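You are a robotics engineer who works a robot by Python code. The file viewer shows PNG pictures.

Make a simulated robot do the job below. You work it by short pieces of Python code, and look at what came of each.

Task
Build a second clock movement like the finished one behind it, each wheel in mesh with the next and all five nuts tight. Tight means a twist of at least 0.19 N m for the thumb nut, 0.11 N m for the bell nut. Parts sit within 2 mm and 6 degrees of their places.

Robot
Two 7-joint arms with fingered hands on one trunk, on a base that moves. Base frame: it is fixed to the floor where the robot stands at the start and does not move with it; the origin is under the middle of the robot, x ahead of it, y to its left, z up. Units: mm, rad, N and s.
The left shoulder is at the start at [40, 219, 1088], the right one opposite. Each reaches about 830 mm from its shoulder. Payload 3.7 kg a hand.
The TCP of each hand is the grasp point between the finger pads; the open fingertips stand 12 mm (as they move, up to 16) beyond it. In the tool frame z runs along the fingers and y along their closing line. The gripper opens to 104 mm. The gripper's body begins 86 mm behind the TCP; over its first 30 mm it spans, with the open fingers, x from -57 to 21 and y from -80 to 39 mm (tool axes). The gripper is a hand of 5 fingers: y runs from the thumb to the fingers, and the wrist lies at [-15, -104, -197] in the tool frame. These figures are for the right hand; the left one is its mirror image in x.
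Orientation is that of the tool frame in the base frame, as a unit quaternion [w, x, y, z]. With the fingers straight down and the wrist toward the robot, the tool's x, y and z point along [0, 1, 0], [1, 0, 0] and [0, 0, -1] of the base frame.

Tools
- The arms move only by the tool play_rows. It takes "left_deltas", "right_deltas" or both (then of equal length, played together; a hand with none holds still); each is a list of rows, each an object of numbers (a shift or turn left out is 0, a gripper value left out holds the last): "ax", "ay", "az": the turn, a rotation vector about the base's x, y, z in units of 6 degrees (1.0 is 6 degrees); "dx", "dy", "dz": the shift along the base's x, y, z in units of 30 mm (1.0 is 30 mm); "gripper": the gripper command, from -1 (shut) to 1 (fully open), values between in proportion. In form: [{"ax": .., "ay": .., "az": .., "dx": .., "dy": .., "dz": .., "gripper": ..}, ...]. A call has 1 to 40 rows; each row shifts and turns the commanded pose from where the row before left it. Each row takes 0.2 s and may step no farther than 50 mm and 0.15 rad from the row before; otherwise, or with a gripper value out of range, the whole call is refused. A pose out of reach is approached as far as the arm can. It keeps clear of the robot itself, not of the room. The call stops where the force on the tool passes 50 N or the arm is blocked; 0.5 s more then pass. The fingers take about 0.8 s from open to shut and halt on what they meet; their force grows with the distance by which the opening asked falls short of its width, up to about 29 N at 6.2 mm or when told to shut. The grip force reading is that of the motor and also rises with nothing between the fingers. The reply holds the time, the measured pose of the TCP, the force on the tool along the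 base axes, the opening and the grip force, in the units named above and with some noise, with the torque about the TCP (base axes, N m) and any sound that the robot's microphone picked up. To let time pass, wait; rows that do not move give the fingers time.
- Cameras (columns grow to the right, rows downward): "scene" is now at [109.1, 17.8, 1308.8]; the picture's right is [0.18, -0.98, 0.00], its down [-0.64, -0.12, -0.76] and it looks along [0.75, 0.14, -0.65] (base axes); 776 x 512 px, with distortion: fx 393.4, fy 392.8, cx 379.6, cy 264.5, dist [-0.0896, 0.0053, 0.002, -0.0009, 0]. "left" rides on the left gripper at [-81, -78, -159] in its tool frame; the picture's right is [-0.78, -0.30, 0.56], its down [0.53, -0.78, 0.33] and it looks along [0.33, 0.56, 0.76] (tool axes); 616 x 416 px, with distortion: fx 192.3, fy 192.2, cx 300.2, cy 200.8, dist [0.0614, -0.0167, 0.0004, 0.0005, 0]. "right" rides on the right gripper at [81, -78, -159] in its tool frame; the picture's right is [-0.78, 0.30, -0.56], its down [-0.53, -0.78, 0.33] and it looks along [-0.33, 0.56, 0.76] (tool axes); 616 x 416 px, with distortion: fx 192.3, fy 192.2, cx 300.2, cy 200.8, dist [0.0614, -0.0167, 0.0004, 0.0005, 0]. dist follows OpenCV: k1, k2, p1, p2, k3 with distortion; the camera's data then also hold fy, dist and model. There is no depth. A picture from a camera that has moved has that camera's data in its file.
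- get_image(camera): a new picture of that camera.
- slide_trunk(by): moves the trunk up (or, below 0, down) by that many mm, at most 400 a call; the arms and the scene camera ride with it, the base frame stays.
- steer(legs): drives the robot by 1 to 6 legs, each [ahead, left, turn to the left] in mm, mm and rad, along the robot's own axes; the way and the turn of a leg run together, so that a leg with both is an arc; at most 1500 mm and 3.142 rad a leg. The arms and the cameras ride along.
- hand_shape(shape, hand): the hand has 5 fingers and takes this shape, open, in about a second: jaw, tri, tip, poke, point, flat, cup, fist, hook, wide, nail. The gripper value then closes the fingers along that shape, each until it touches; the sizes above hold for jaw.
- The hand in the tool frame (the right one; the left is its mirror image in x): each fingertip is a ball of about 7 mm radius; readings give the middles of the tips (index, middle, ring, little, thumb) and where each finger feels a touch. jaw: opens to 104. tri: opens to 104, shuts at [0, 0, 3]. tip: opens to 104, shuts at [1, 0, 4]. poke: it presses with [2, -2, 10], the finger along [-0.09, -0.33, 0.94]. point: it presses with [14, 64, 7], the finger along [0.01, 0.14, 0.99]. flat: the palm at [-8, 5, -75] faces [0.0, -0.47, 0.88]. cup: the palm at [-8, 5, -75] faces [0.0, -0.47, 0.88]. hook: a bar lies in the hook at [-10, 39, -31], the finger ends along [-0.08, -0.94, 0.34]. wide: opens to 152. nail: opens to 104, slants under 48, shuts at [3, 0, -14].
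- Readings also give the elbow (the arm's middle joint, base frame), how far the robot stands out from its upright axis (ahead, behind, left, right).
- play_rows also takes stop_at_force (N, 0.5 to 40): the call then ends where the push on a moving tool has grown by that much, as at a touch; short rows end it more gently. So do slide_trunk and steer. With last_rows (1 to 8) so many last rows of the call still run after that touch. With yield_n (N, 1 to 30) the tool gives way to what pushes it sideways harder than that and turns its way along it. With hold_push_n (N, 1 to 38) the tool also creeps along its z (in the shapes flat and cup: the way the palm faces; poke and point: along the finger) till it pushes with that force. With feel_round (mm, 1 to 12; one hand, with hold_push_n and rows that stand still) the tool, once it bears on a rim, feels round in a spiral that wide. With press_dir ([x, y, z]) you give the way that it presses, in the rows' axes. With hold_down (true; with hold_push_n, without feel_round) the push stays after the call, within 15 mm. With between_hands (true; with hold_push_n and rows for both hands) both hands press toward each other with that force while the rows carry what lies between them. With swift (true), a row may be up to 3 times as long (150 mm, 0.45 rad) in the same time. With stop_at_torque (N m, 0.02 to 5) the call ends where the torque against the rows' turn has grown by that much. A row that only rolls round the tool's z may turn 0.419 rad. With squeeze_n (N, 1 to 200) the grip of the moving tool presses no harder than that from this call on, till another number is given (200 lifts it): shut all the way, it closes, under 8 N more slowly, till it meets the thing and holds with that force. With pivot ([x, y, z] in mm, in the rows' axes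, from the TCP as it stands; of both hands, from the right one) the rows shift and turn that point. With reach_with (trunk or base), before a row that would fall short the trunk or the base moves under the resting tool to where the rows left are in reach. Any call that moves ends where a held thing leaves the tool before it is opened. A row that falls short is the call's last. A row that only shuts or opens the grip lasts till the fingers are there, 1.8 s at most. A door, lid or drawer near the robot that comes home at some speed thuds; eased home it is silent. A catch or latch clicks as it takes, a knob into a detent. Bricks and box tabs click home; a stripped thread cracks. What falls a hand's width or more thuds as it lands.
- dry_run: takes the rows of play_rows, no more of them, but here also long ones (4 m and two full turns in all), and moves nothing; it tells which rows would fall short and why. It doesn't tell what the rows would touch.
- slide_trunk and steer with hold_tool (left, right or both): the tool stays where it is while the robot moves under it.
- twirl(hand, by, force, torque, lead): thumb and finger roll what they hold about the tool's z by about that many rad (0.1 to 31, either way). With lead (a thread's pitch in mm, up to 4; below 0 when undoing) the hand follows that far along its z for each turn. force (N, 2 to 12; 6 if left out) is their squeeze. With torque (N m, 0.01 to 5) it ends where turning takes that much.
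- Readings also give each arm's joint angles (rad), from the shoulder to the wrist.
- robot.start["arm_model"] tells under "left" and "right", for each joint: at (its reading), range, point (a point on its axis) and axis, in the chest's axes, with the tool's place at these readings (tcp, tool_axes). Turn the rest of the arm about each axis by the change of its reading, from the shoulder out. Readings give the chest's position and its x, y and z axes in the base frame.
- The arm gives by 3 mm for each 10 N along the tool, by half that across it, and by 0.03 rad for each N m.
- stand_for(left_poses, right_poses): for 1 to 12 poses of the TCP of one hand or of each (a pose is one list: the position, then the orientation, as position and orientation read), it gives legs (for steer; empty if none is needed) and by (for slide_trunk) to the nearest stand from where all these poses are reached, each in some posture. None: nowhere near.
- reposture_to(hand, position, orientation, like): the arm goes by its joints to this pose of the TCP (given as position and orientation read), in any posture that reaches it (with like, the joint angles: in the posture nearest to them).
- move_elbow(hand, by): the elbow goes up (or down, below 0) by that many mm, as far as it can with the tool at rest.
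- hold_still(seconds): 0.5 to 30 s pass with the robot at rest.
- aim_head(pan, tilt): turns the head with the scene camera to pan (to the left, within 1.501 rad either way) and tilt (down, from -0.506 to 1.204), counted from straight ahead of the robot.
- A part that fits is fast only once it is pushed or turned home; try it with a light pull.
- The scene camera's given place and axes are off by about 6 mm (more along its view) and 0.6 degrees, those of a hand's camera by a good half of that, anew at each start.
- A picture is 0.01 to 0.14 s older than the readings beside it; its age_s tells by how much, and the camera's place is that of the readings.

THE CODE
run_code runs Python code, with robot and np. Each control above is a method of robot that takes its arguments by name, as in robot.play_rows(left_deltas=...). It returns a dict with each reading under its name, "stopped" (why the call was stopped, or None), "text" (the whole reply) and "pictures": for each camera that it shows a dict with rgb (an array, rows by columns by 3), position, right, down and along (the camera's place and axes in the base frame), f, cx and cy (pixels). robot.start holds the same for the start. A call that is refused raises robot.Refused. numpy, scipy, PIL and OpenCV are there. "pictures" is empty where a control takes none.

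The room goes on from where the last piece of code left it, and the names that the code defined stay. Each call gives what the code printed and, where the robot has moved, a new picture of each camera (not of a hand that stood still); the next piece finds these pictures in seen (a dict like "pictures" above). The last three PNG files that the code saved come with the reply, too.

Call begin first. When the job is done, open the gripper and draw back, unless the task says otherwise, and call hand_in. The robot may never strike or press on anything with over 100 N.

Request:
begin()

```text
The code runs in /workdir/runs/start0.
time: 0.0
left_position: [430.8, 378.5, 1183.0]
left_orientation: [0.0, 0.707, 0.707, 0.0]
left_ft_force: [-0.5, -0.2, 0.7]
left_ft_torque: [-0.03, 0.0, -0.04]
left_finger_gap: 103.6
left_finger_force: 0.1
left_shape: jaw
left_fingertips: [[-5.9, 58.1, 3.0], [11.2, 59.2, 4.0], [28.6, 59.8, -0.1], [43.6, 56.9, -19.0], [0.5, -59.1, 2.0]]
left_joint angles: [-0.154, 2.077, 0.71, 1.663, 1.906, -1.393, 0.415]
left_elbow: [81.0, 491.8, 1250.3]
right_position: [470.5, -74.9, 1154.9]
right_orientation: [-0.001, 0.708, 0.707, -0.001]
right_ft_force: [1.6, 0.2, 0.6]
right_ft_torque: [0.02, -0.02, 0.02]
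right_finger_gap: 103.5
right_finger_force: 0.1
right_shape: jaw
right_fingertips: [[6.0, 57.9, 3.4], [-10.2, 59.5, 4.5], [-28.6, 58.9, -0.4], [-43.2, 57.2, -19.4], [0.5, -59.2, 2.9]]
right_joint angles: [2.421, 0.485, -1.803, 1.686, 1.738, -1.417, 1.166]
right_elbow: [232.3, -350.6, 1301.9]
trunk travel left (down, up): [-325.0, 146.0]
robot x, y, heading: [-1.8, 2.3, 0.005]
stands out: [547.0, 387.0, 566.0, 417.0]
chest position: [0.9, 1.3, 1091.5]
chest axes: [[1.0, 0.0, -0.001], [0.0, 1.0, -0.0013], [0.001, 0.0013, 1.0]]
head pan, tilt: [0.182, 0.703]
at 0 s; pictures: scene, right, left
```

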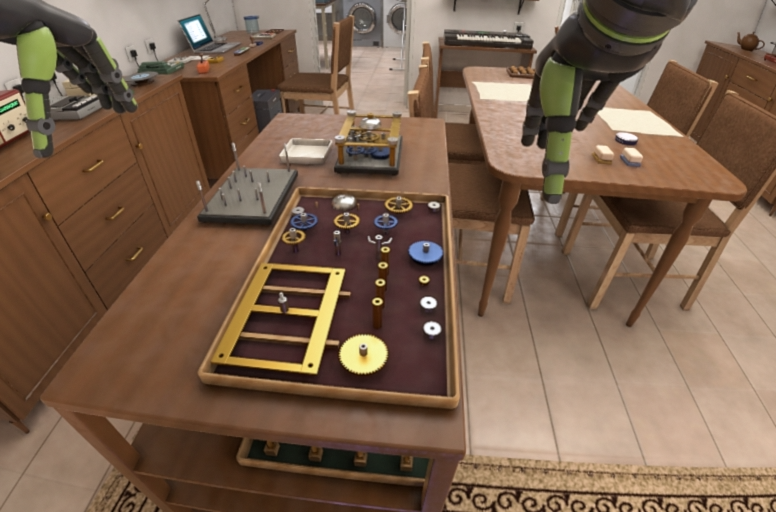

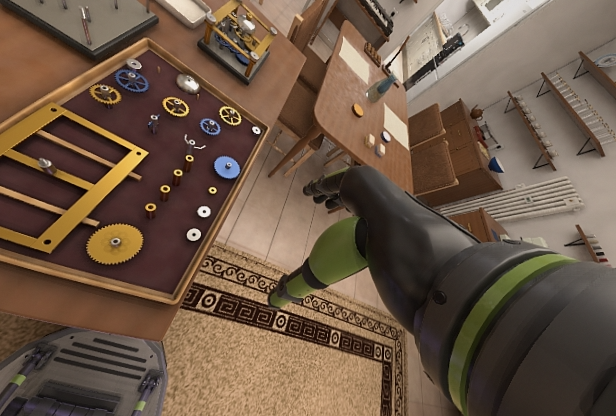

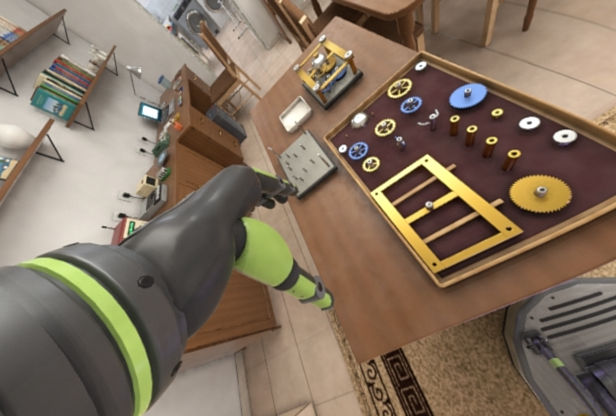

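```python
import numpy as np, cv2, json
from PIL import Image
print(robot.start.keys())
for k,v in robot.start['pictures'].items():
    print(k,{a:(b if a!='rgb' else b.shape) for a,b in v.items()})
print(robot.start['arm_model'])
print([m for m in dir(robot) if not m.startswith('_')])
def crop(pic,box,s,name):
    im=pic['rgb'] if isinstance(pic,dict) else pic
    x0,y0,x1,y1=box
    c=cv2.resize(np.ascontiguousarray(im[y0:y1,x0:x1]),None,fx=s,fy=s,interpolation=cv2.INTER_CUBIC)
    Image.fromarray(c).save(name)
sc=robot.start['pictures']['scene']
crop(sc,(180,100,480,420),4,'a.png')
```

```text
dict_keys(['stopped', 'text', 'time', 'left_position', 'left_orientation', 'left_ft_force', 'left_ft_torque', 'left_finger_gap', 'left_finger_force', 'left_shape', 'left_fingertips', 'left_joint angles', 'left_elbow', 'right_position', 'right_orientation', 'right_ft_force', 'right_ft_torque', 'right_finger_gap', 'right_finger_force', 'right_shape', 'right_fingertips', 'right_joint angles', 'right_elbow', 'trunk travel left (down, up)', 'robot x, y, heading', 'stands out', 'chest position', 'chest axes', 'head pan, tilt', 'pictures', 'arm_model'])
scene {'position': array([ 109.1,   17.8, 1308.8]), 'right': array([ 0.1813, -0.9834,  0.0011]), 'down': array([-0.6368, -0.1182, -0.762 ]), 'along': array([ 0.7494,  0.1375, -0.6476]), 'f': 393.4, 'cx': 379.6, 'cy': 264.5, 'fy': 392.8, 'dist': array([-0.0896,  0.0053,  0.002 , -0.0009,  0.    ]), 'model': 'radial', 'age_s': 0.106, 'rgb': (512, 776, 3)}
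right {'position': array([ 392.9,    7.4, 1315.2]), 'right': array([ 0.2957, -0.7768,  0.556 ]), 'down': array([-0.7778, -0.5336, -0.332 ]), 'along': array([ 0.5546, -0.3343, -0.7619]), 'f': 192.3, 'cx': 300.2, 'cy': 200.8, 'fy': 192.2, 'dist': array([ 0.0614, -0.0167,  0.0004,  0.0005,  0.    ]), 'model': 'radial', 'age_s': 0.085, 'rgb': (416, 616, 3)}
left {'position': array([ 353.5,  297.3, 1342.8]), 'right': array([-0.2964, -0.7767, -0.5557]), 'down': array([-0.7776,  0.5341, -0.3317]), 'along': array([ 0.5546,  0.3338, -0.7623]), 'f': 192.3, 'cx': 300.2, 'cy': 200.8, 'fy': 192.2, 'dist': array([ 0.0614, -0.0167,  0.0004,  0.0005,  0.    ]), 'model': 'radial', 'age_s': 0.081, 'rgb': (416, 616, 3)}
{'left': {'at': [-0.15411, 2.07764, 0.7107, 1.6633, 1.90503, -1.39277, 0.41469], 'range': [[-1.15192, 2.96706], [-0.40143, 2.56563], [-2.56563, 2.56563], [0.03491, 2.51327], [-2.86234, 2.86234], [-2.00713, 2.00713], [-3.00197, 3.00197]], 'point': [[38.9, 149.3, -3.9], [38.9, 217.8, -3.8], [46.0, 300.9, 42.0], [79.1, 488.6, 157.7], [159.5, 468.2, 205.7], [323.9, 389.3, 285.6], [357.1, 389.3, 241.7]], 'axis': [[0.0, -1.0, -0.0013], [0.9883, 0.0002, -0.1525], [-0.074, -0.8737, -0.4809], [0.5436, 0.3689, -0.7539], [-0.8256, 0.3966, -0.4013], [-0.321, -0.9151, -0.244], [-0.6028, -0.0013, 0.7979]], 'slides': [False, False, False, False, False, False, False], 'tcp': [428.6, 374.6, 88.5], 'tool_axes': [[-0.0006, 1.0, 0.0012], [1.0, 0.0006, 0.0013], [0.0013, 0.0012, -1.0]]}, 'right': {'at': [2.42112, 0.48555, -1.80362, 1.68529, 1.738, -1.41668, 1.16675], 'range': [[-1.15192, 2.96706], [-0.40143, 2.56563], [-2.56563, 2.56563], [0.03491, 2.51327], [-2.86234, 2.86234], [-2.00713, 2.00713], [-3.00197, 3.00197]], 'point': [[38.9, -152.0, -4.3], [38.9, -220.5, -4.3], [94.4, -265.0, 58.9],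 [233.3, -351.6, 210.3], [283.7, -273.8, 234.5], [364.0, -93.0, 257.1], [397.1, -92.9, 213.2]], 'axis': [[0.0, -1.0, -0.0013], [0.7521, 0.0008, -0.659], [0.5829, -0.4675, 0.6646], [-0.6609, 0.2031, 0.7225], [0.4031, 0.9081, 0.1134], [0.7342, -0.3948, 0.5523], [0.6017, 0.0016, -0.7987]], 'slides': [False, False, False, False, False, False, False], 'tcp': [468.4, -77.6, 59.9], 'tool_axes': [[0.0005, 1.0, 0.0023], [1.0, -0.0005, -0.0001], [-0.0001, 0.0023, -1.0]]}}
['Refused', 'start']
at 0 s; pictures: a.png
```

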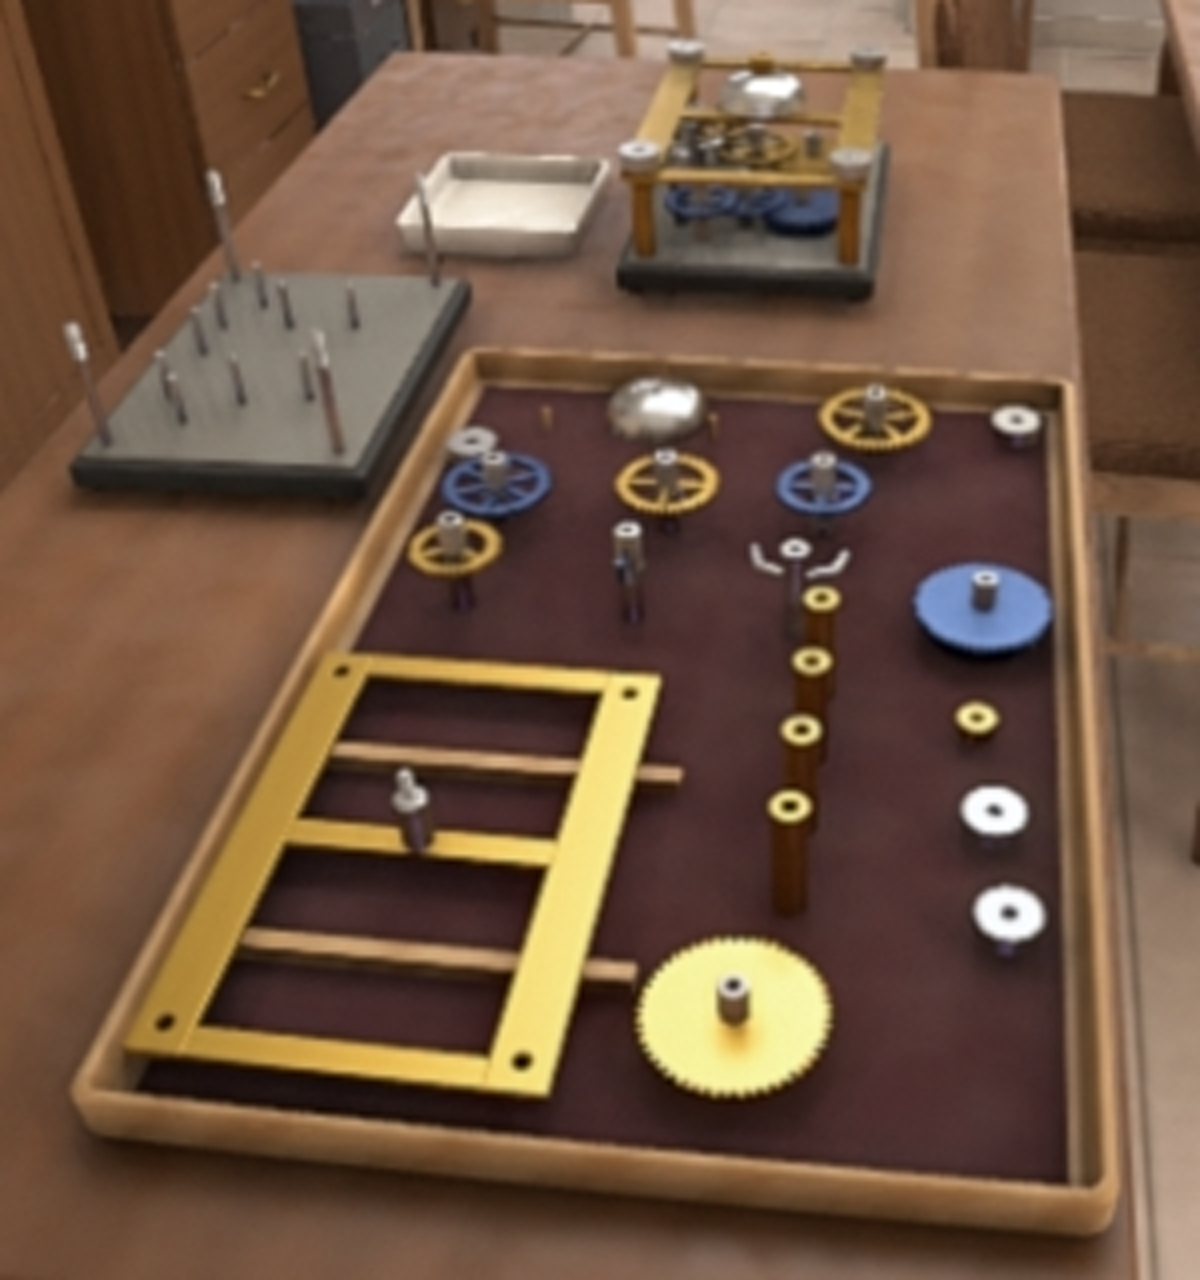

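```python
from scipy.spatial.transform import Rotation as Rot
import time
def Kd(p):
    return np.array([[p['f'],0,p['cx']],[0,p.get('fy',p['f']),p['cy']],[0,0,1.]]), np.array(p['dist'],float)
def Rc(p):
    R=np.array([p['right'],p['down'],p['along']],float)
    u,s,vt=np.linalg.svd(R); return u@vt
def ray(p,uv):
    K,d=Kd(p)
    n=cv2.undistortPointsIter(np.array([[uv]],float),K,d,None,None,(cv2.TERM_CRITERIA_COUNT|cv2.TERM_CRITERIA_EPS,100,1e-10))[0,0]
    v=Rc(p).T@np.array([n[0],n[1],1.]); return np.array(p['position'],float),v/np.linalg.norm(v)
def proj(p,X):
    K,d=Kd(p); X=np.atleast_2d(np.array(X,float))
    Xc=(X-p['position'])@Rc(p).T
    uv,_=cv2.projectPoints(Xc,np.zeros(3),np.zeros(3),K,d)
    return uv[:,0,:] if len(uv)>1 else uv[0,0]
def onz(p,uv,z):
    o,v=ray(p,uv); return o+v*(z-o[2])/v[2]
def tri(obs):
    A=np.zeros((3,3));b=np.zeros(3)
    rs=[ray(p,uv) for p,uv in obs]
    for o,v in rs:
        M=np.eye(3)-np.outer(v,v);A+=M;b+=M@o
    X=np.linalg.solve(A,b)
    return X,[round(float(np.linalg.norm(np.cross(X-o,v))),1) for o,v in rs]
np.set_printoptions(precision=1,suppress=True,linewidth=160)
P0=robot.start['pictures']
S,L,R_=P0['scene'],P0['left'],P0['right']
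print('gold wheel top',tri([(S,(363,346.5)),(R_,(116,241.5)),(L,(541.5,189.5))]))
print('blue wheel top',tri([(S,(426.3,244.8)),(R_,(228,166)),(L,(468,92))]))
print('plate hole',tri([(S,(310.5,365)),(R_,(48,242)),(L,(507,232))]))
print('plate hole',tri([(S,(337.5,273.3)),(R_,(138,154)),(L,(426,161))]))
for n,uv in dict(tnl=(42,399),tnr=(466,452),tfl=(278,113),tfr=(445,119),base_nl=(199,217),base_nr=(271,218),base_fr=(297,171),fin_nl=(335,168),fin_nr=(398,169)).items():
    print(n,[onz(S,uv,z) for z in (800,850)])
crop(R_,(0,0,308,310),4,'a.png');crop(L,(260,10,616,300),4,'b.png')
```

```text
gold wheel top (array([432.5,  96.5, 882.9]), [3.5, 1.3, 2.4])
blue wheel top (array([671.2,  33.5, 883.6]), [2.9, 2.3, 1.9])
plate hole (array([400.4, 164.9, 862.9]), [1.4, 1.9, 1.7])
plate hole (array([589.4, 176.3, 865.1]), [2.8, 0.7, 2.3])
tnl [array([297.1, 570.7, 800. ]), array([278.6, 516.4, 850. ])]
tnr [array([348.3, -53. , 800. ]), array([324.8, -46. , 850. ])]
tfl [array([1504.6,  667.1,  800. ]), array([1367.5,  603.3,  850. ])]
tfr [array([1550.8,   39.8,  800. ]), array([1409.1,   37.7,  850. ])]
base_nl [array([792.2, 580.9, 800. ]), array([725.1, 525.5, 850. ])]
base_nr [array([817.3, 406.3, 800. ]), array([747.7, 368.2, 850. ])]
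base_fr [array([1055.6,  427.8,  800. ]), array([962.6, 387.5, 850. ])]
fin_nl [array([1091.6,  327. ,  800. ]), array([995.1, 296.7, 850. ])]
fin_nr [array([1117.8,  150.3,  800. ]), array([1018.6,  137.3,  850. ])]
at 0 s; pictures: a.png, b.png
```

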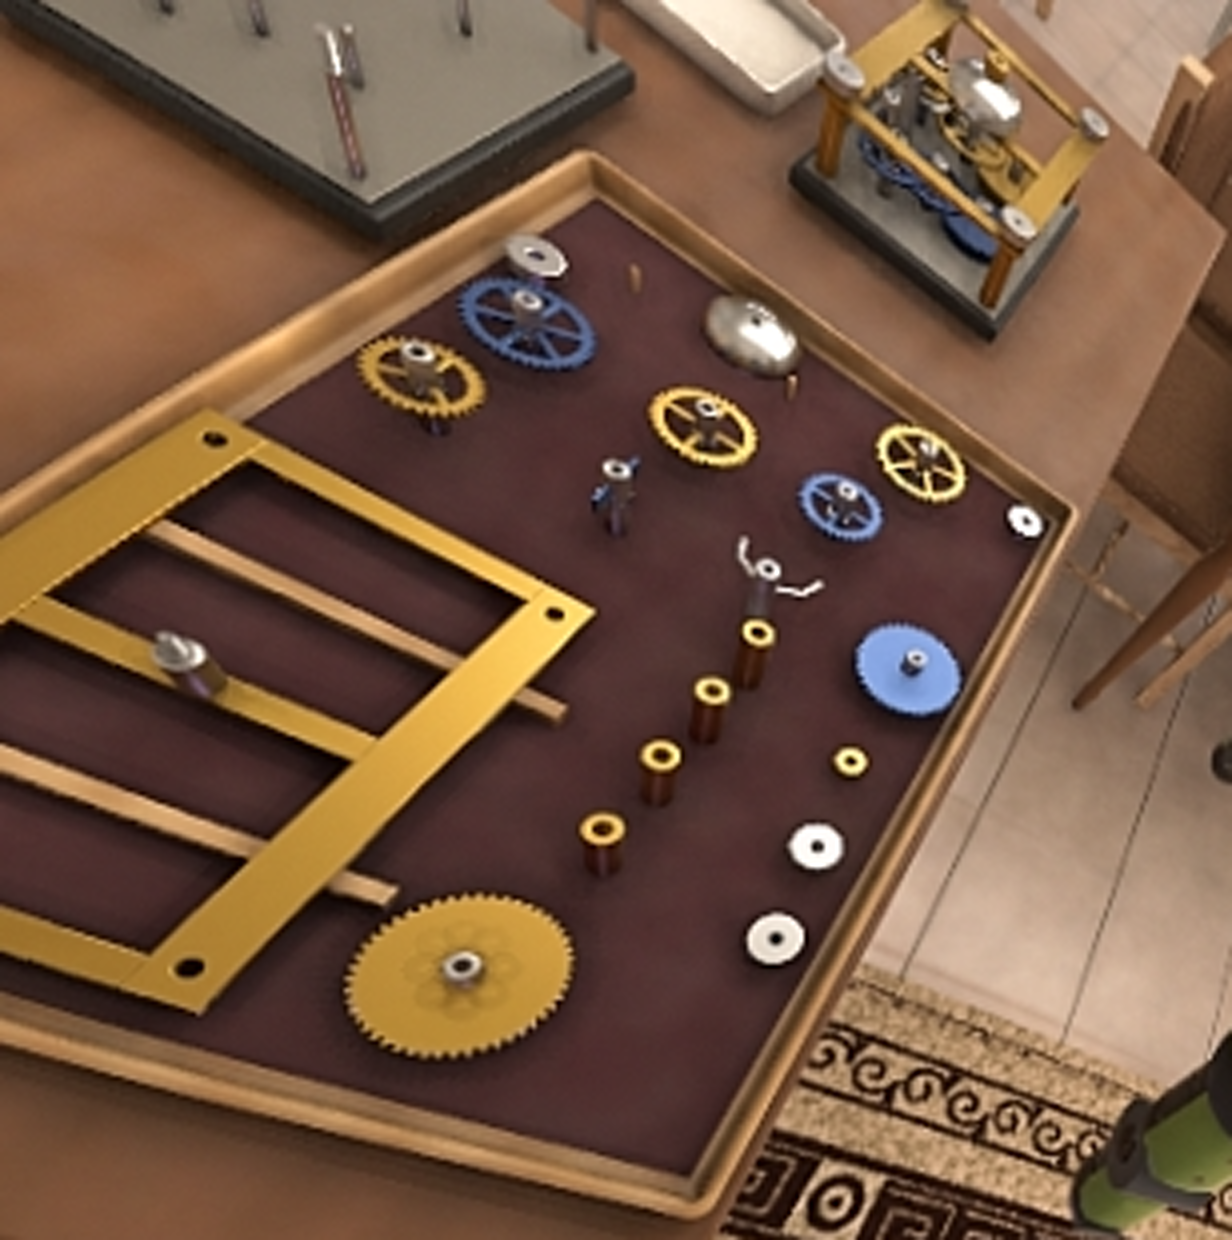

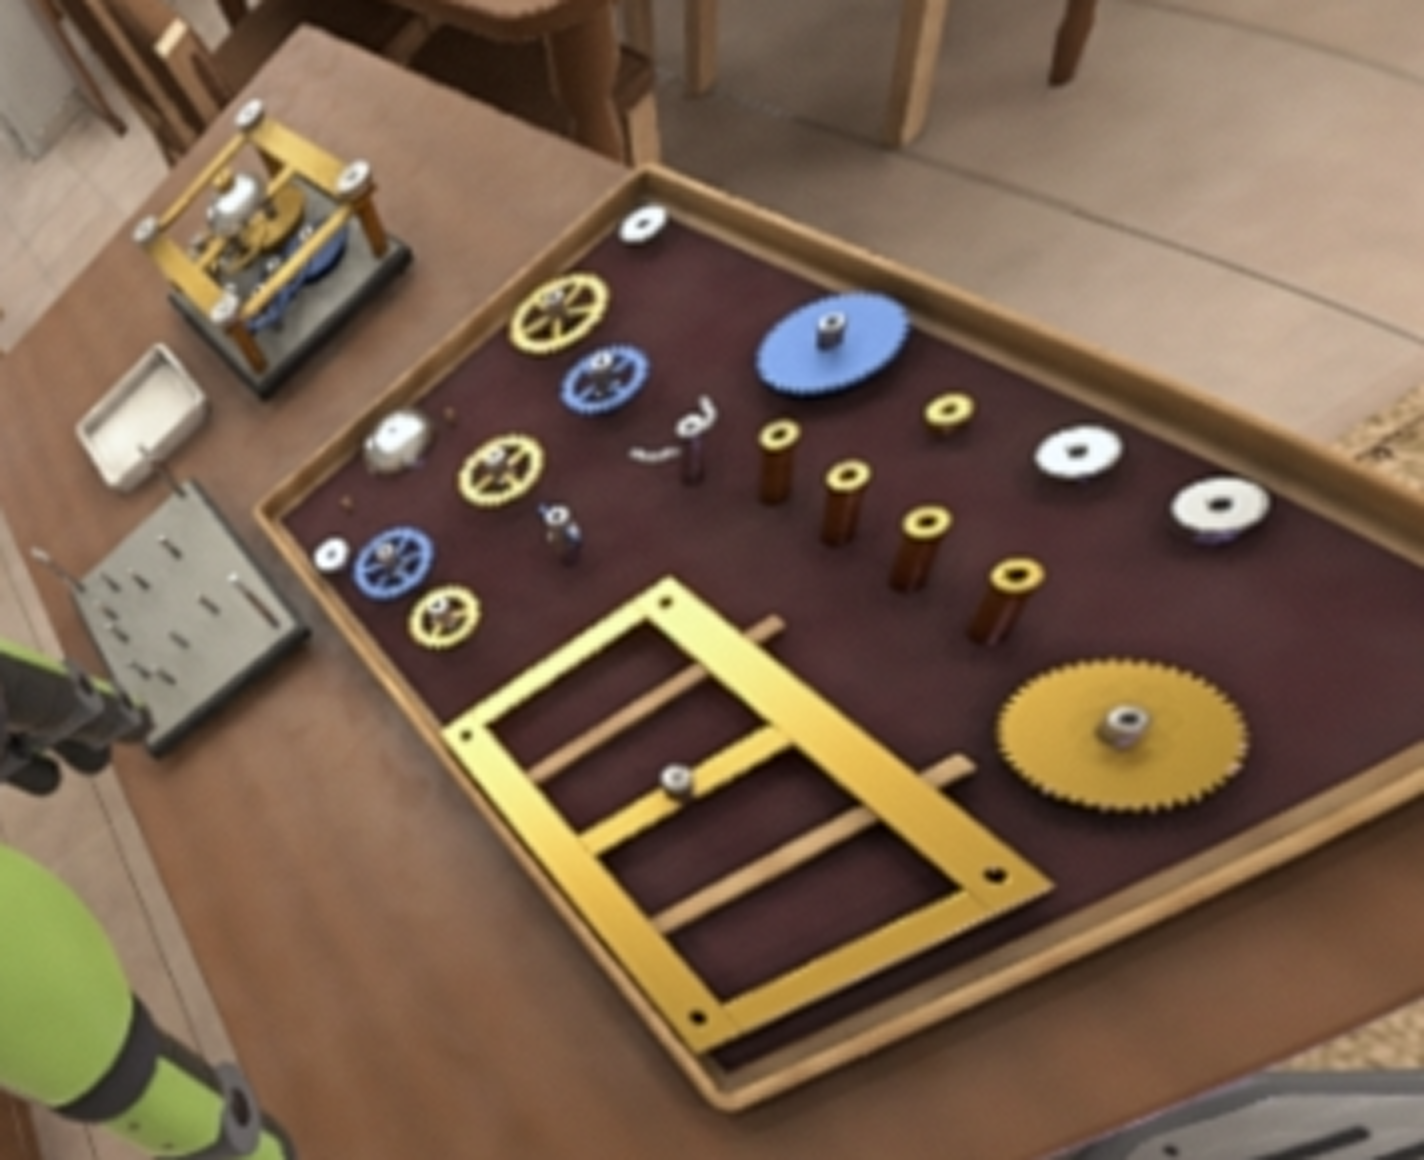

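```python
views={}
ims=[]
for pan,tilt in [(0.75,0.6),(1.45,0.7),(0.6,1.15)]:
    r=robot.aim_head(pan=pan,tilt=tilt)
    g=robot.get_image(camera='scene')
    p=g['pictures']['scene']; views[(pan,tilt)]=p
    Image.fromarray(p['rgb']).save(f'v{len(views)}.png')
print(g['text'])
print(r['text'])
```

```text
taken
time: 4.4
left_position: [430.7, 378.4, 1182.6]
left_orientation: [0.0, 0.707, 0.707, -0.001]
left_ft_force: [-0.3, 0.8, -0.8]
left_ft_torque: [0.0, 0.0, -0.02]
left_finger_gap: 103.6
left_finger_force: 0.1
left_shape: jaw
left_fingertips: [[-5.9, 58.1, 3.0], [11.2, 59.2, 4.0], [28.6, 59.8, -0.1], [43.6, 56.9, -19.0], [0.5, -59.1, 2.0]]
left_joint angles: [-0.154, 2.077, 0.71, 1.663, 1.906, -1.393, 0.415]
left_elbow: [80.8, 488.5, 1250.7]
right_position: [470.8, -74.9, 1154.7]
right_orientation: [-0.001, 0.708, 0.707, -0.002]
right_ft_force: [0.0, 0.7, 0.0]
right_ft_torque: [0.01, 0.01, -0.01]
right_finger_gap: 103.5
right_finger_force: 0.0
right_shape: jaw
right_fingertips: [[6.0, 57.9, 3.4], [-10.2, 59.5, 4.5], [-28.6, 58.9, -0.4], [-43.2, 57.2, -19.4], [0.5, -59.2, 2.9]]
right_joint angles: [2.421, 0.485, -1.805, 1.684, 1.738, -1.417, 1.166]
right_elbow: [232.3, -350.6, 1301.9]
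trunk travel left (down, up): [-325.0, 146.0]
robot x, y, heading: [-1.8, 2.3, 0.005]
stands out: [547.0, 387.0, 566.0, 417.0]
chest position: [0.8, 1.3, 1091.5]
chest axes: [[1.0, 0.0, -0.001], [0.0, 1.0, -0.0013], [0.001, 0.0013, 1.0]]
head pan, tilt: [0.6, 1.148]
at 4 s; pictures: scene, v1.png, v2.png, v3.png
```

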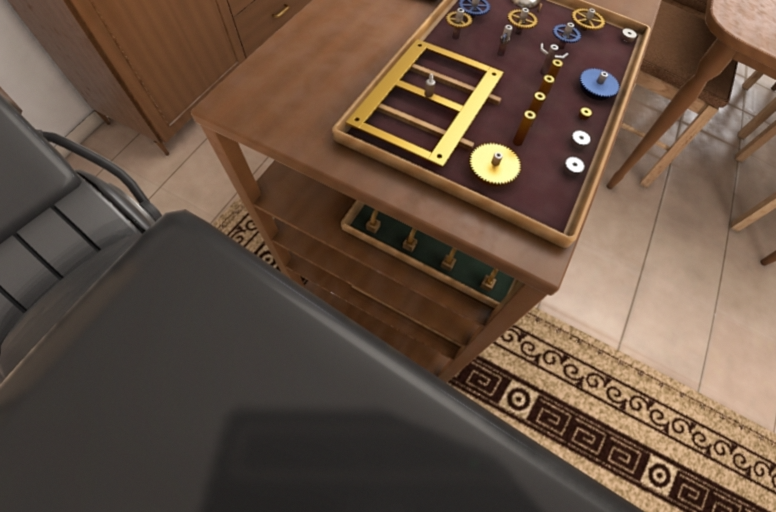

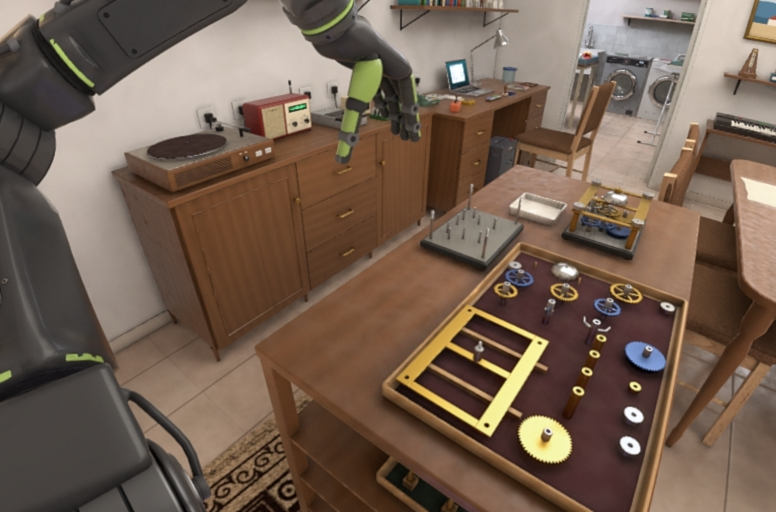

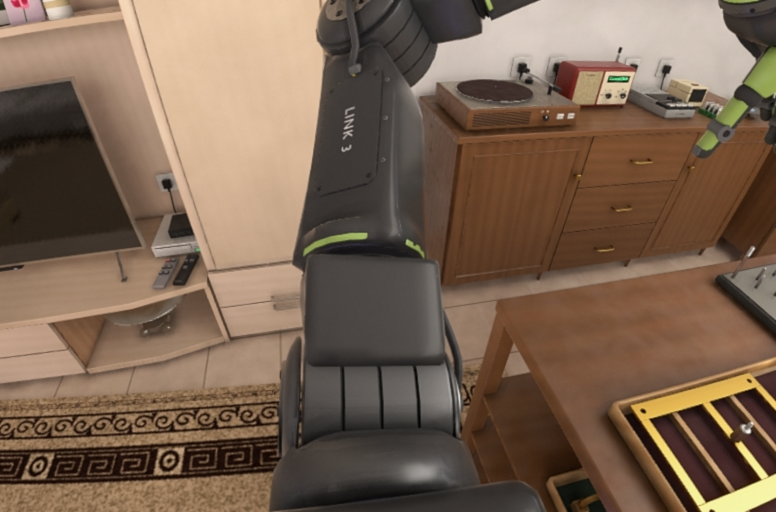

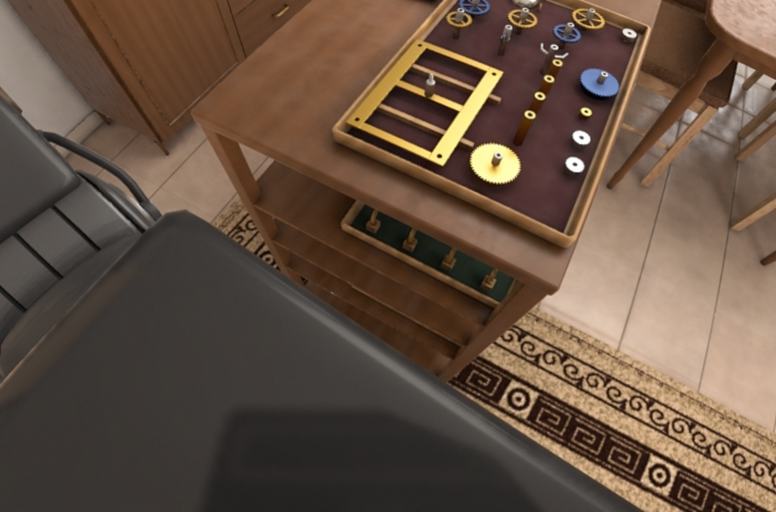

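```python
v1=views[(0.75,0.6)];v2=views[(1.45,0.7)];v3=views[(0.6,1.15)]
print('cab feet',onz(v1,(218,360),0),onz(v1,(306,300),0),onz(v1,(378,254),0),onz(v1,(420,225),0),onz(v1,(173,322),0))
print('cab feet2',onz(v2,(443,292),0),onz(v2,(540,279),0),onz(v2,(627,266),0),onz(v2,(702,254),0))
print('wardrobe',onz(v2,(230,338),0),onz(v2,(300,328),0),onz(v2,(0,385),0))
print('table corner',tri([(v1,(256,347)),(v2,(497,301)),(S,(42,399)),(v3,(191,110)),(L,(361,362))]))
print('table corner R',tri([(S,(466,452)),(v3,(559,288)),(R_,(160,343))]))
print('cab top corner',tri([(v1,(171,207)),(v2,(458,139))]))
crop(v3,(320,180,540,330),5,'a.png')
```

```text
cab feet [ 461.6 1390.     0. ] [ 994.5 1433.8    0. ] [1577.3 1461.1    0. ] [2049.5 1502.     0. ] [ 425.8 1785.8    0. ]
cab feet2 [ 491.3 1390.1    0. ] [1000.8 1420.9    0. ] [1525.9 1460.4    0. ] [2062.7 1504.7    0. ]
wardrobe [-477.6 1221.9    0. ] [-179.2 1245.     0. ] [-1418.8  1060.      0. ]
table corner (array([281.5, 520.7, 845.2]), [0.1, 2.3, 1.3, 4.3, 5.2])
table corner R (array([324.8, -47.7, 848.7]), [1.6, 0.6, 1.9])
cab top corner (array([ 480.3, 1418.9,  740.8]), [7.0, 7.0])
at 4 s; pictures: a.png
```

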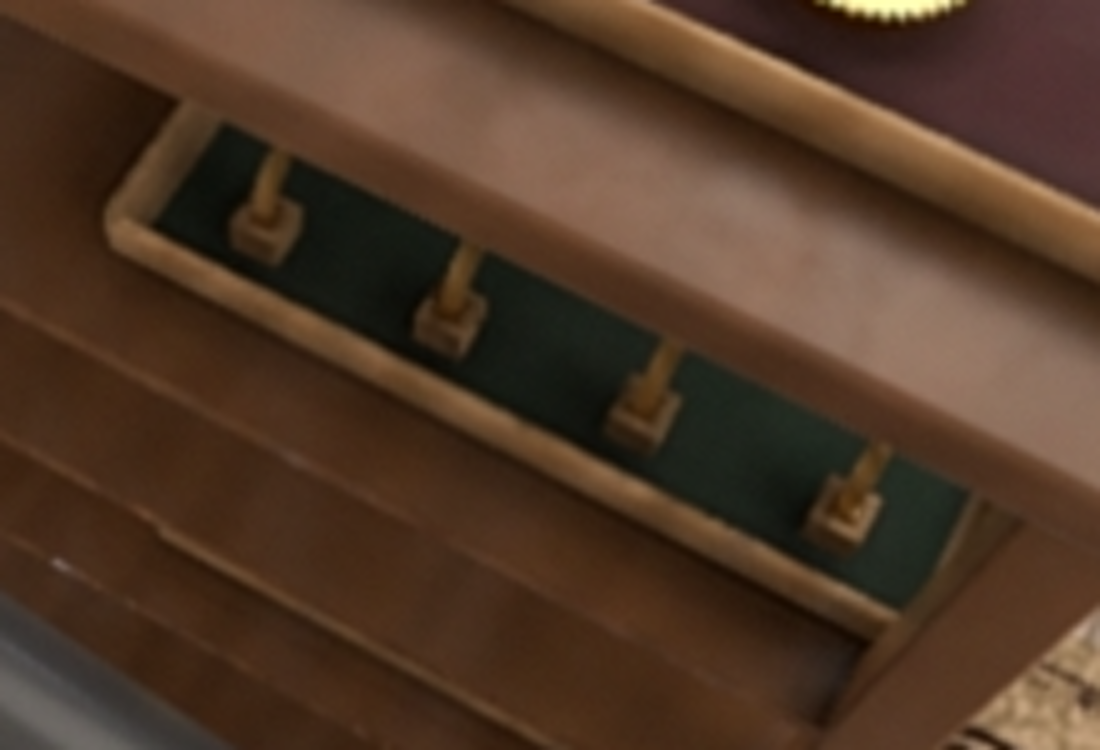

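```python
crop(L,(480,260,616,416),5,'a.png');crop(R_,(0,310,190,416),5,'b.png')
q=[0,0.7071,0.7071,0]
for pos in ([850,455,920],[670,33,890],[1100,220,1000]):
    try:
        r=robot.stand_for(right_poses=[pos+q]); print(r['text'])
    except Exception as e: print(e)
```

```text
legs: [[300.0, 825.0, 0.0]]
by: 0.0
legs: [[0.0, 75.0, 0.0], [0.0, 0.0, 0.262]]
by: 0.0
legs: [[675.0, 825.0, 0.0]]
by: 100.0
at 4 s; pictures: scene, a.png, b.png
```

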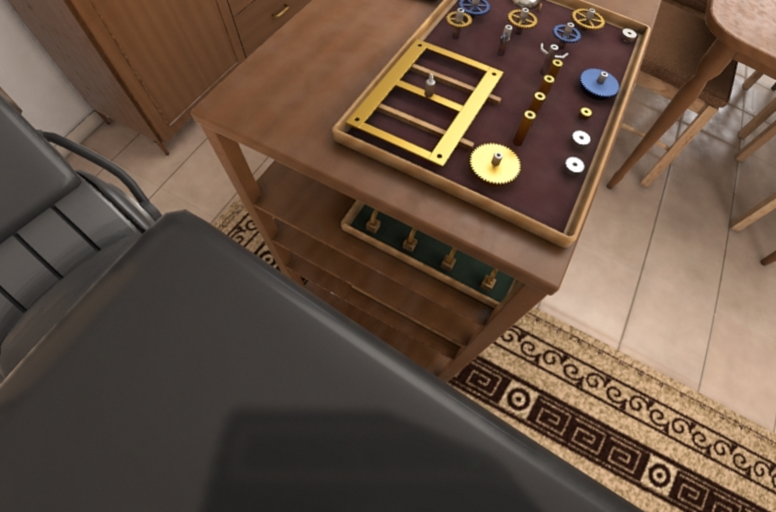

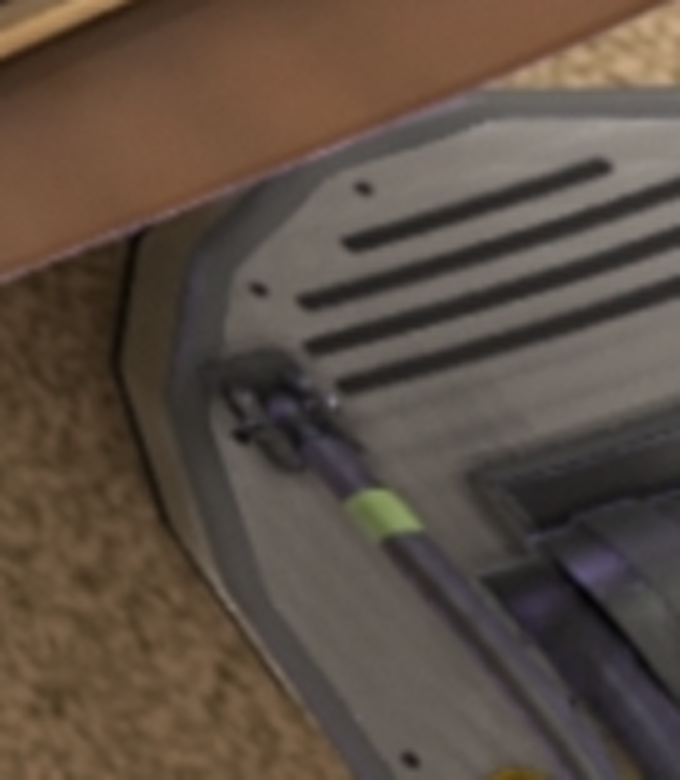

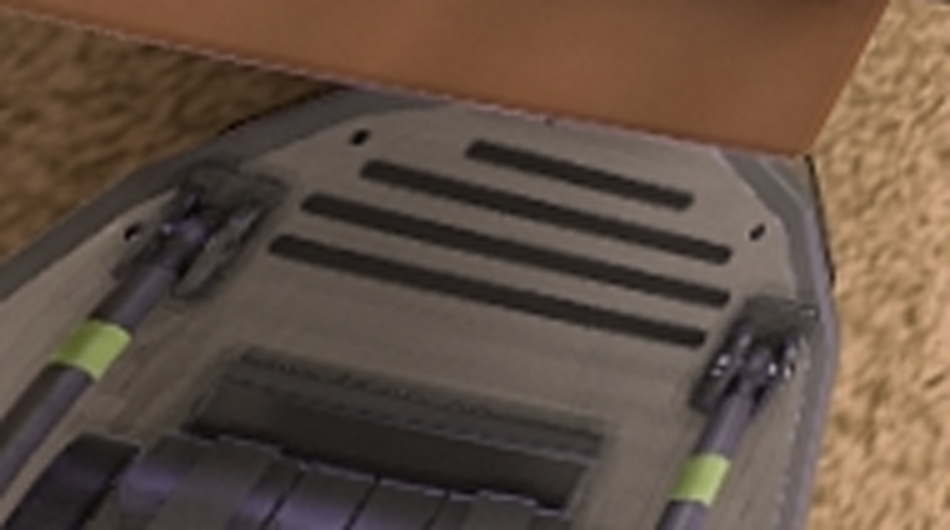

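```python
AM=robot.start['arm_model']
def fk(hand,q,allp=False):
    m=AM[hand];R=np.eye(3);t=np.zeros(3);pts=[]
    for i in range(7):
        p=np.array(m['point'][i]);a=np.array(m['axis'][i]);a=a/np.linalg.norm(a)
        pts.append(R@p+t)
        Ri=Rot.from_rotvec(a*(q[i]-m['at'][i])).as_matrix()
        t=R@(p-Ri@p)+t;R=R@Ri
    P=R@np.array(m['tcp'])+t;Rt=R@np.array(m['tool_axes']).T
    return (P,Rt,pts) if allp else (P,Rt)
def q2R(q): return Rot.from_quat([q[1],q[2],q[3],q[0]]).as_matrix()
def R2q(R):
    x,y,z,w=Rot.from_matrix(R).as_quat(); return [float(w),float(x),float(y),float(z)]
RD=np.array([[0,1,0],[1,0,0],[0,0,-1.]])
def Rz(a): return Rot.from_rotvec([0,0,a]).as_matrix()
def down(yaw_deg): return Rz(np.radians(yaw_deg))@RD
ST={}
def upd(r):
    for k,v in r.items():
        if k not in('pictures',): ST[k]=v
    return r
upd(robot.hold_still(seconds=0.5))
print(onz(v1,(113,358),0),onz(v1,(120,365),0))
print(ST['stands out'])
for q in ([0.3,0.15,0,2.3,0,0,0],[0,0.15,0,1.6,0,0,0],[0.5,0.15,0,2.3,0,-1,0],[0,0,0,0.04,0,0,0]):
    P,Rt,pts=fk('left',q,True);print(q,P,Rt.T.round(2).tolist(),pts[3],pts[5])
crop(v1,(0,230,200,420),4,'a.png')
```

```text
[ 120.2 1753.3    0. ] [ 129.6 1684.7    0. ]
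[547.0, 387.0, 566.0, 417.0]
[0.3, 0.15, 0, 2.3, 0, 0, 0] [464.1 205.4 108.8] [[-0.04, 0.99, 0.14], [-0.37, -0.15, 0.92], [0.93, -0.01, 0.37]] [ 151.   265.6 -297.4] [319.4 238.5 -58.5]
[0, 0.15, 0, 1.6, 0, 0, 0] [ 573.8  257.  -358.9] [[-0.0, 0.99, 0.15], [0.58, -0.12, 0.81], [0.82, 0.09, -0.57]] [  59.2  265.7 -317.4] [ 352.5  267.4 -328.3]
[0.5, 0.15, 0, 2.3, 0, -1, 0] [547.8 237.4  13.2] [[-0.07, 0.99, 0.13], [0.41, -0.09, 0.91], [0.91, 0.12, -0.4]] [ 207.1  265.6 -269.3] [324.7 238.4  -1.7]
[0, 0, 0, 0.04, 0, 0, 0] [  25.1  204.  -836. ] [[-0.0, 1.0, 0.0], [0.82, 0.0, -0.57], [-0.57, 0.0, -0.82]] [  59.2  218.3 -321. ] [  51.2  218.7 -614.4]
at 5 s; pictures: scene, a.png
```

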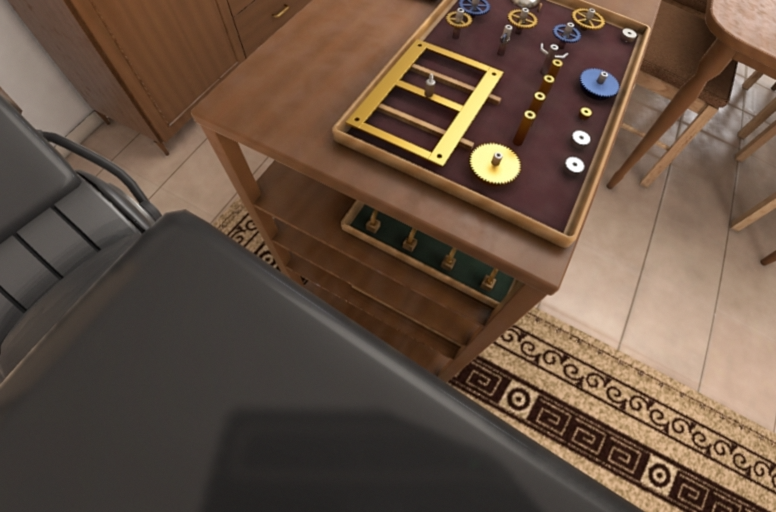

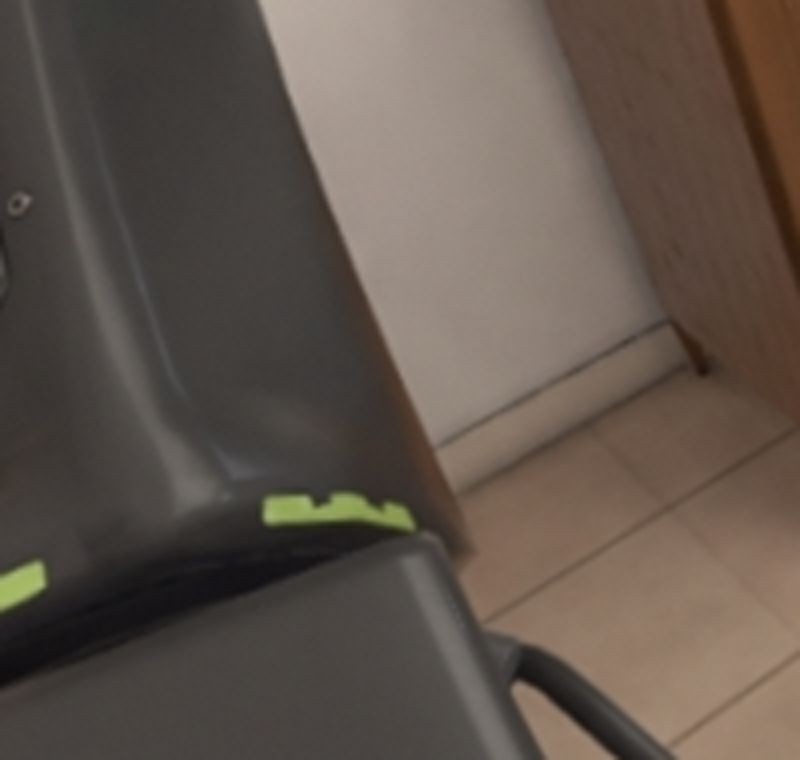

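```python
def chestT():
    return np.array(ST['chest position']),np.array(ST['chest axes']).T
def pose_from_q(hand,q):
    c,Rcst=chestT();P,Rt=fk(hand,q);return c+Rcst@P,Rcst@Rt
ql=[0.1,0.15,0,2.4,0,0.3,0]
P,Rt=pose_from_q('left',ql);print(P,fk('left',ql,True)[2][3])
r=upd(robot.reposture_to(hand='left',position=P.tolist(),orientation=R2q(Rt),like=ql))
print(r['text'])
upd(robot.aim_head(pan=1.3,tilt=0.65))
```

```text
[ 389.8  194.  1189.2] [  90.4  265.7 -313.8]
Traceback (most recent call last):
  File "code7", line 8, in <module>
    r=upd(robot.reposture_to(hand='left',position=P.tolist(),orientation=R2q(Rt),like=ql))
          ~~~~~~~~~~~~~~~~~~^^^^^^^^^^^^^^^^^^^^^^^^^^^^^^^^^^^^^^^^^^^^^^^^^^^^^^^^^^^^^
Refused: it found no way there; nothing moved
at 5 s; pictures: scene
```

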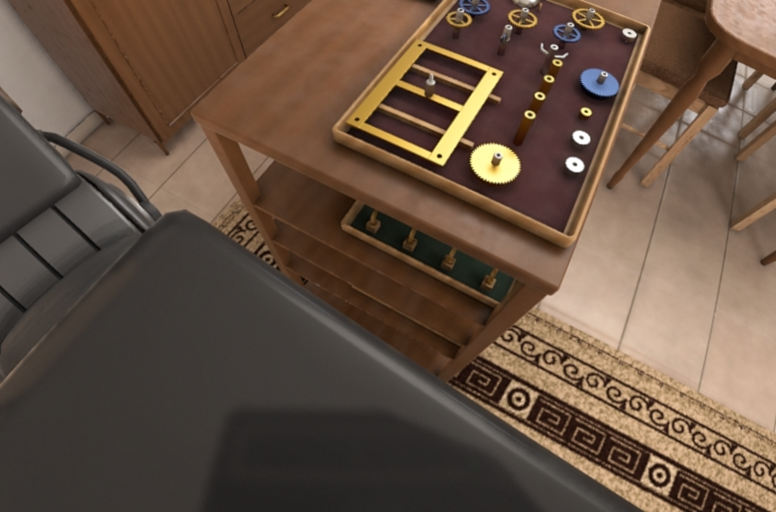

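```python
U=np.radians(6)
def cur(hand): return np.array(ST[hand+'_position'],float),q2R(ST[hand+'_orientation'])
def mkrows(dp,rv=(0,0,0),step=40,astep=0.12,grip=None,n=None):
    dp=np.array(dp,float);rv=np.array(rv,float)
    if n is None: n=max(1,int(np.ceil(max(np.linalg.norm(dp)/step,np.linalg.norm(rv)/astep)-1e-9)))
    row=dict(dx=dp[0]/30/n,dy=dp[1]/30/n,dz=dp[2]/30/n,ax=rv[0]/U/n,ay=rv[1]/U/n,az=rv[2]/U/n)
    row={k:float(v) for k,v in row.items()}
    if grip is not None: row['gripper']=float(grip)
    return [dict(row) for _ in range(n)]
def play(hand,rows,**kw):
    r=None
    for i in range(0,len(rows),40):
        r=upd(robot.play_rows(**{hand+'_deltas':rows[i:i+40]},**kw))
        if r['stopped']: break
    return r
def rows_to(hand,P=None,R=None,**kw):
    p0,R0=cur(hand)
    dp=np.zeros(3) if P is None else np.array(P,float)-p0
    rv=np.zeros(3) if R is None else Rot.from_matrix(R@R0.T).as_rotvec()
    return mkrows(dp,rv,**kw)
def brief(hand='right'):
    p,R=cur(hand)
    yaw=np.degrees(np.arctan2(R[1,1],R[0,1]))
    return f"t={ST['time']} {hand} p={p} yaw={yaw:.1f} z=({R[0,2]:.3f},{R[1,2]:.3f},{R[2,2]:.3f}) F={ST[hand+'_ft_force']} T={ST[hand+'_ft_torque']} gap={ST[hand+'_finger_gap']} gf={ST[hand+'_finger_force']} stop={ST['stopped']}"
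rows=rows_to('left',[460,230,1200],Rt)
print(robot.dry_run(left_deltas=rows)['text'])
r=play('left',rows);print(r['text'])
```

```text
left hand would fall short: row 11, 12, 13 (row 11: joint 4 at its end (1 is at the shoulder); short by 8.0 mm and 0.105 rad; another posture of the arm reaches the last pose; with reach_with the robot looks for a place from which the rows are in reach)
left fingertips at the last pose, as now bent (base frame): [[429.0, 215.0, 1249.0], [429.0, 231.0, 1253.0], [425.0, 248.0, 1254.0], [410.0, 265.0, 1243.0], [493.0, 236.0, 1153.0]]
time: 7.8
left_position: [448.6, 297.8, 1194.4]
left_orientation: [0.376, 0.614, 0.559, 0.413]
left_ft_force: [0.2, 0.0, 0.3]
left_ft_torque: [-0.01, -0.05, 0.02]
left_finger_gap: 103.9
left_finger_force: 0.0
left_shape: jaw
left_fingertips: [[-5.9, 58.1, 3.0], [11.2, 59.2, 4.0], [28.6, 59.8, -0.1], [43.6, 56.9, -19.0], [0.5, -59.1, 2.0]]
left_joint angles: [-0.023, 1.464, 0.483, 2.515, 0.274, -0.874, 1.232]
left_elbow: [59.0, 537.9, 1064.8]
left hand out of reach, approached as far as the arm can: row 11 (row 11: joint 4 at its end (1 is at the shoulder); short by 7.0 mm and 0.105 rad)
right_position: [470.5, -74.9, 1154.8]
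right_orientation: [-0.001, 0.708, 0.707, -0.002]
right_ft_force: [-0.1, 0.0, 0.5]
right_ft_torque: [0.02, 0.04, 0.04]
right_finger_gap: 103.5
right_finger_force: 0.2
right_shape: jaw
right_fingertips: [[6.0, 57.9, 3.4], [-10.2, 59.5, 4.5], [-28.6, 58.9, -0.4], [-43.2, 57.2, -19.4], [0.5, -59.2, 2.9]]
right_joint angles: [2.421, 0.483, -1.805, 1.682, 1.738, -1.417, 1.166]
right_elbow: [232.3, -350.6, 1301.9]
left joints allow a turn about the tool's z of: [0.524, 0.0]
trunk travel left (down, up): [-325.0, 146.0]
robot x, y, heading: [-1.8, 2.3, 0.005]
stands out: [547.0, 387.0, 607.0, 417.0]
chest position: [0.5, 1.3, 1091.5]
chest axes: [[1.0, 0.0, -0.0007], [0.0, 1.0, -0.0012], [0.0007, 0.0012, 1.0]]
head pan, tilt: [0.6, 1.148]
at 8 s; pictures: scene, left
```

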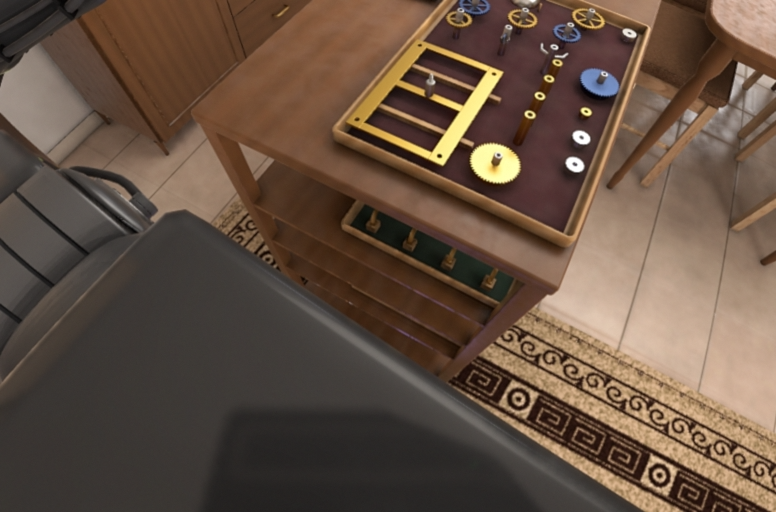

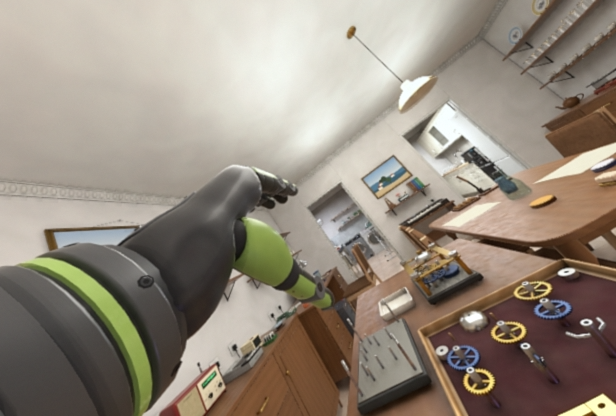

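```python
r=upd(robot.move_elbow(hand='left',by=-290));print(ST['left_elbow'],ST['left_joint angles'],ST['stopped'],ST['stands out'])
ql=[0.25,0.12,0,2.3,0,0.0,0]
P,Rt=pose_from_q('left',ql);print(P,fk('left',ql,True)[2][3])
try:
    r=upd(robot.reposture_to(hand='left',position=P.tolist(),orientation=R2q(Rt),like=ql))
except Exception as e: print(e)
print(ST['left_elbow'],ST['left_joint angles'],ST['stopped'],ST['stands out'])
upd(robot.aim_head(pan=1.3,tilt=0.65))
```

```text
[235.9, 361.8, 881.7] [0.693, 0.449, 0.335, 2.51, 0.557, -1.396, 0.093] stopped (left hand): the arm was blocked (forearm on something outside); the commanded pose is now the measured one [546.0, 387.0, 432.0, 418.0]
[ 469.9  205.1 1180.3] [ 136.5  256.2 -303.9]
it found no way there; nothing moved
[235.9, 361.8, 881.7] [0.693, 0.449, 0.335, 2.51, 0.557, -1.396, 0.093] stopped (left hand): the arm was blocked (forearm on something outside); the commanded pose is now the measured one [546.0, 387.0, 432.0, 418.0]
at 12 s; pictures: scene, right, left
```

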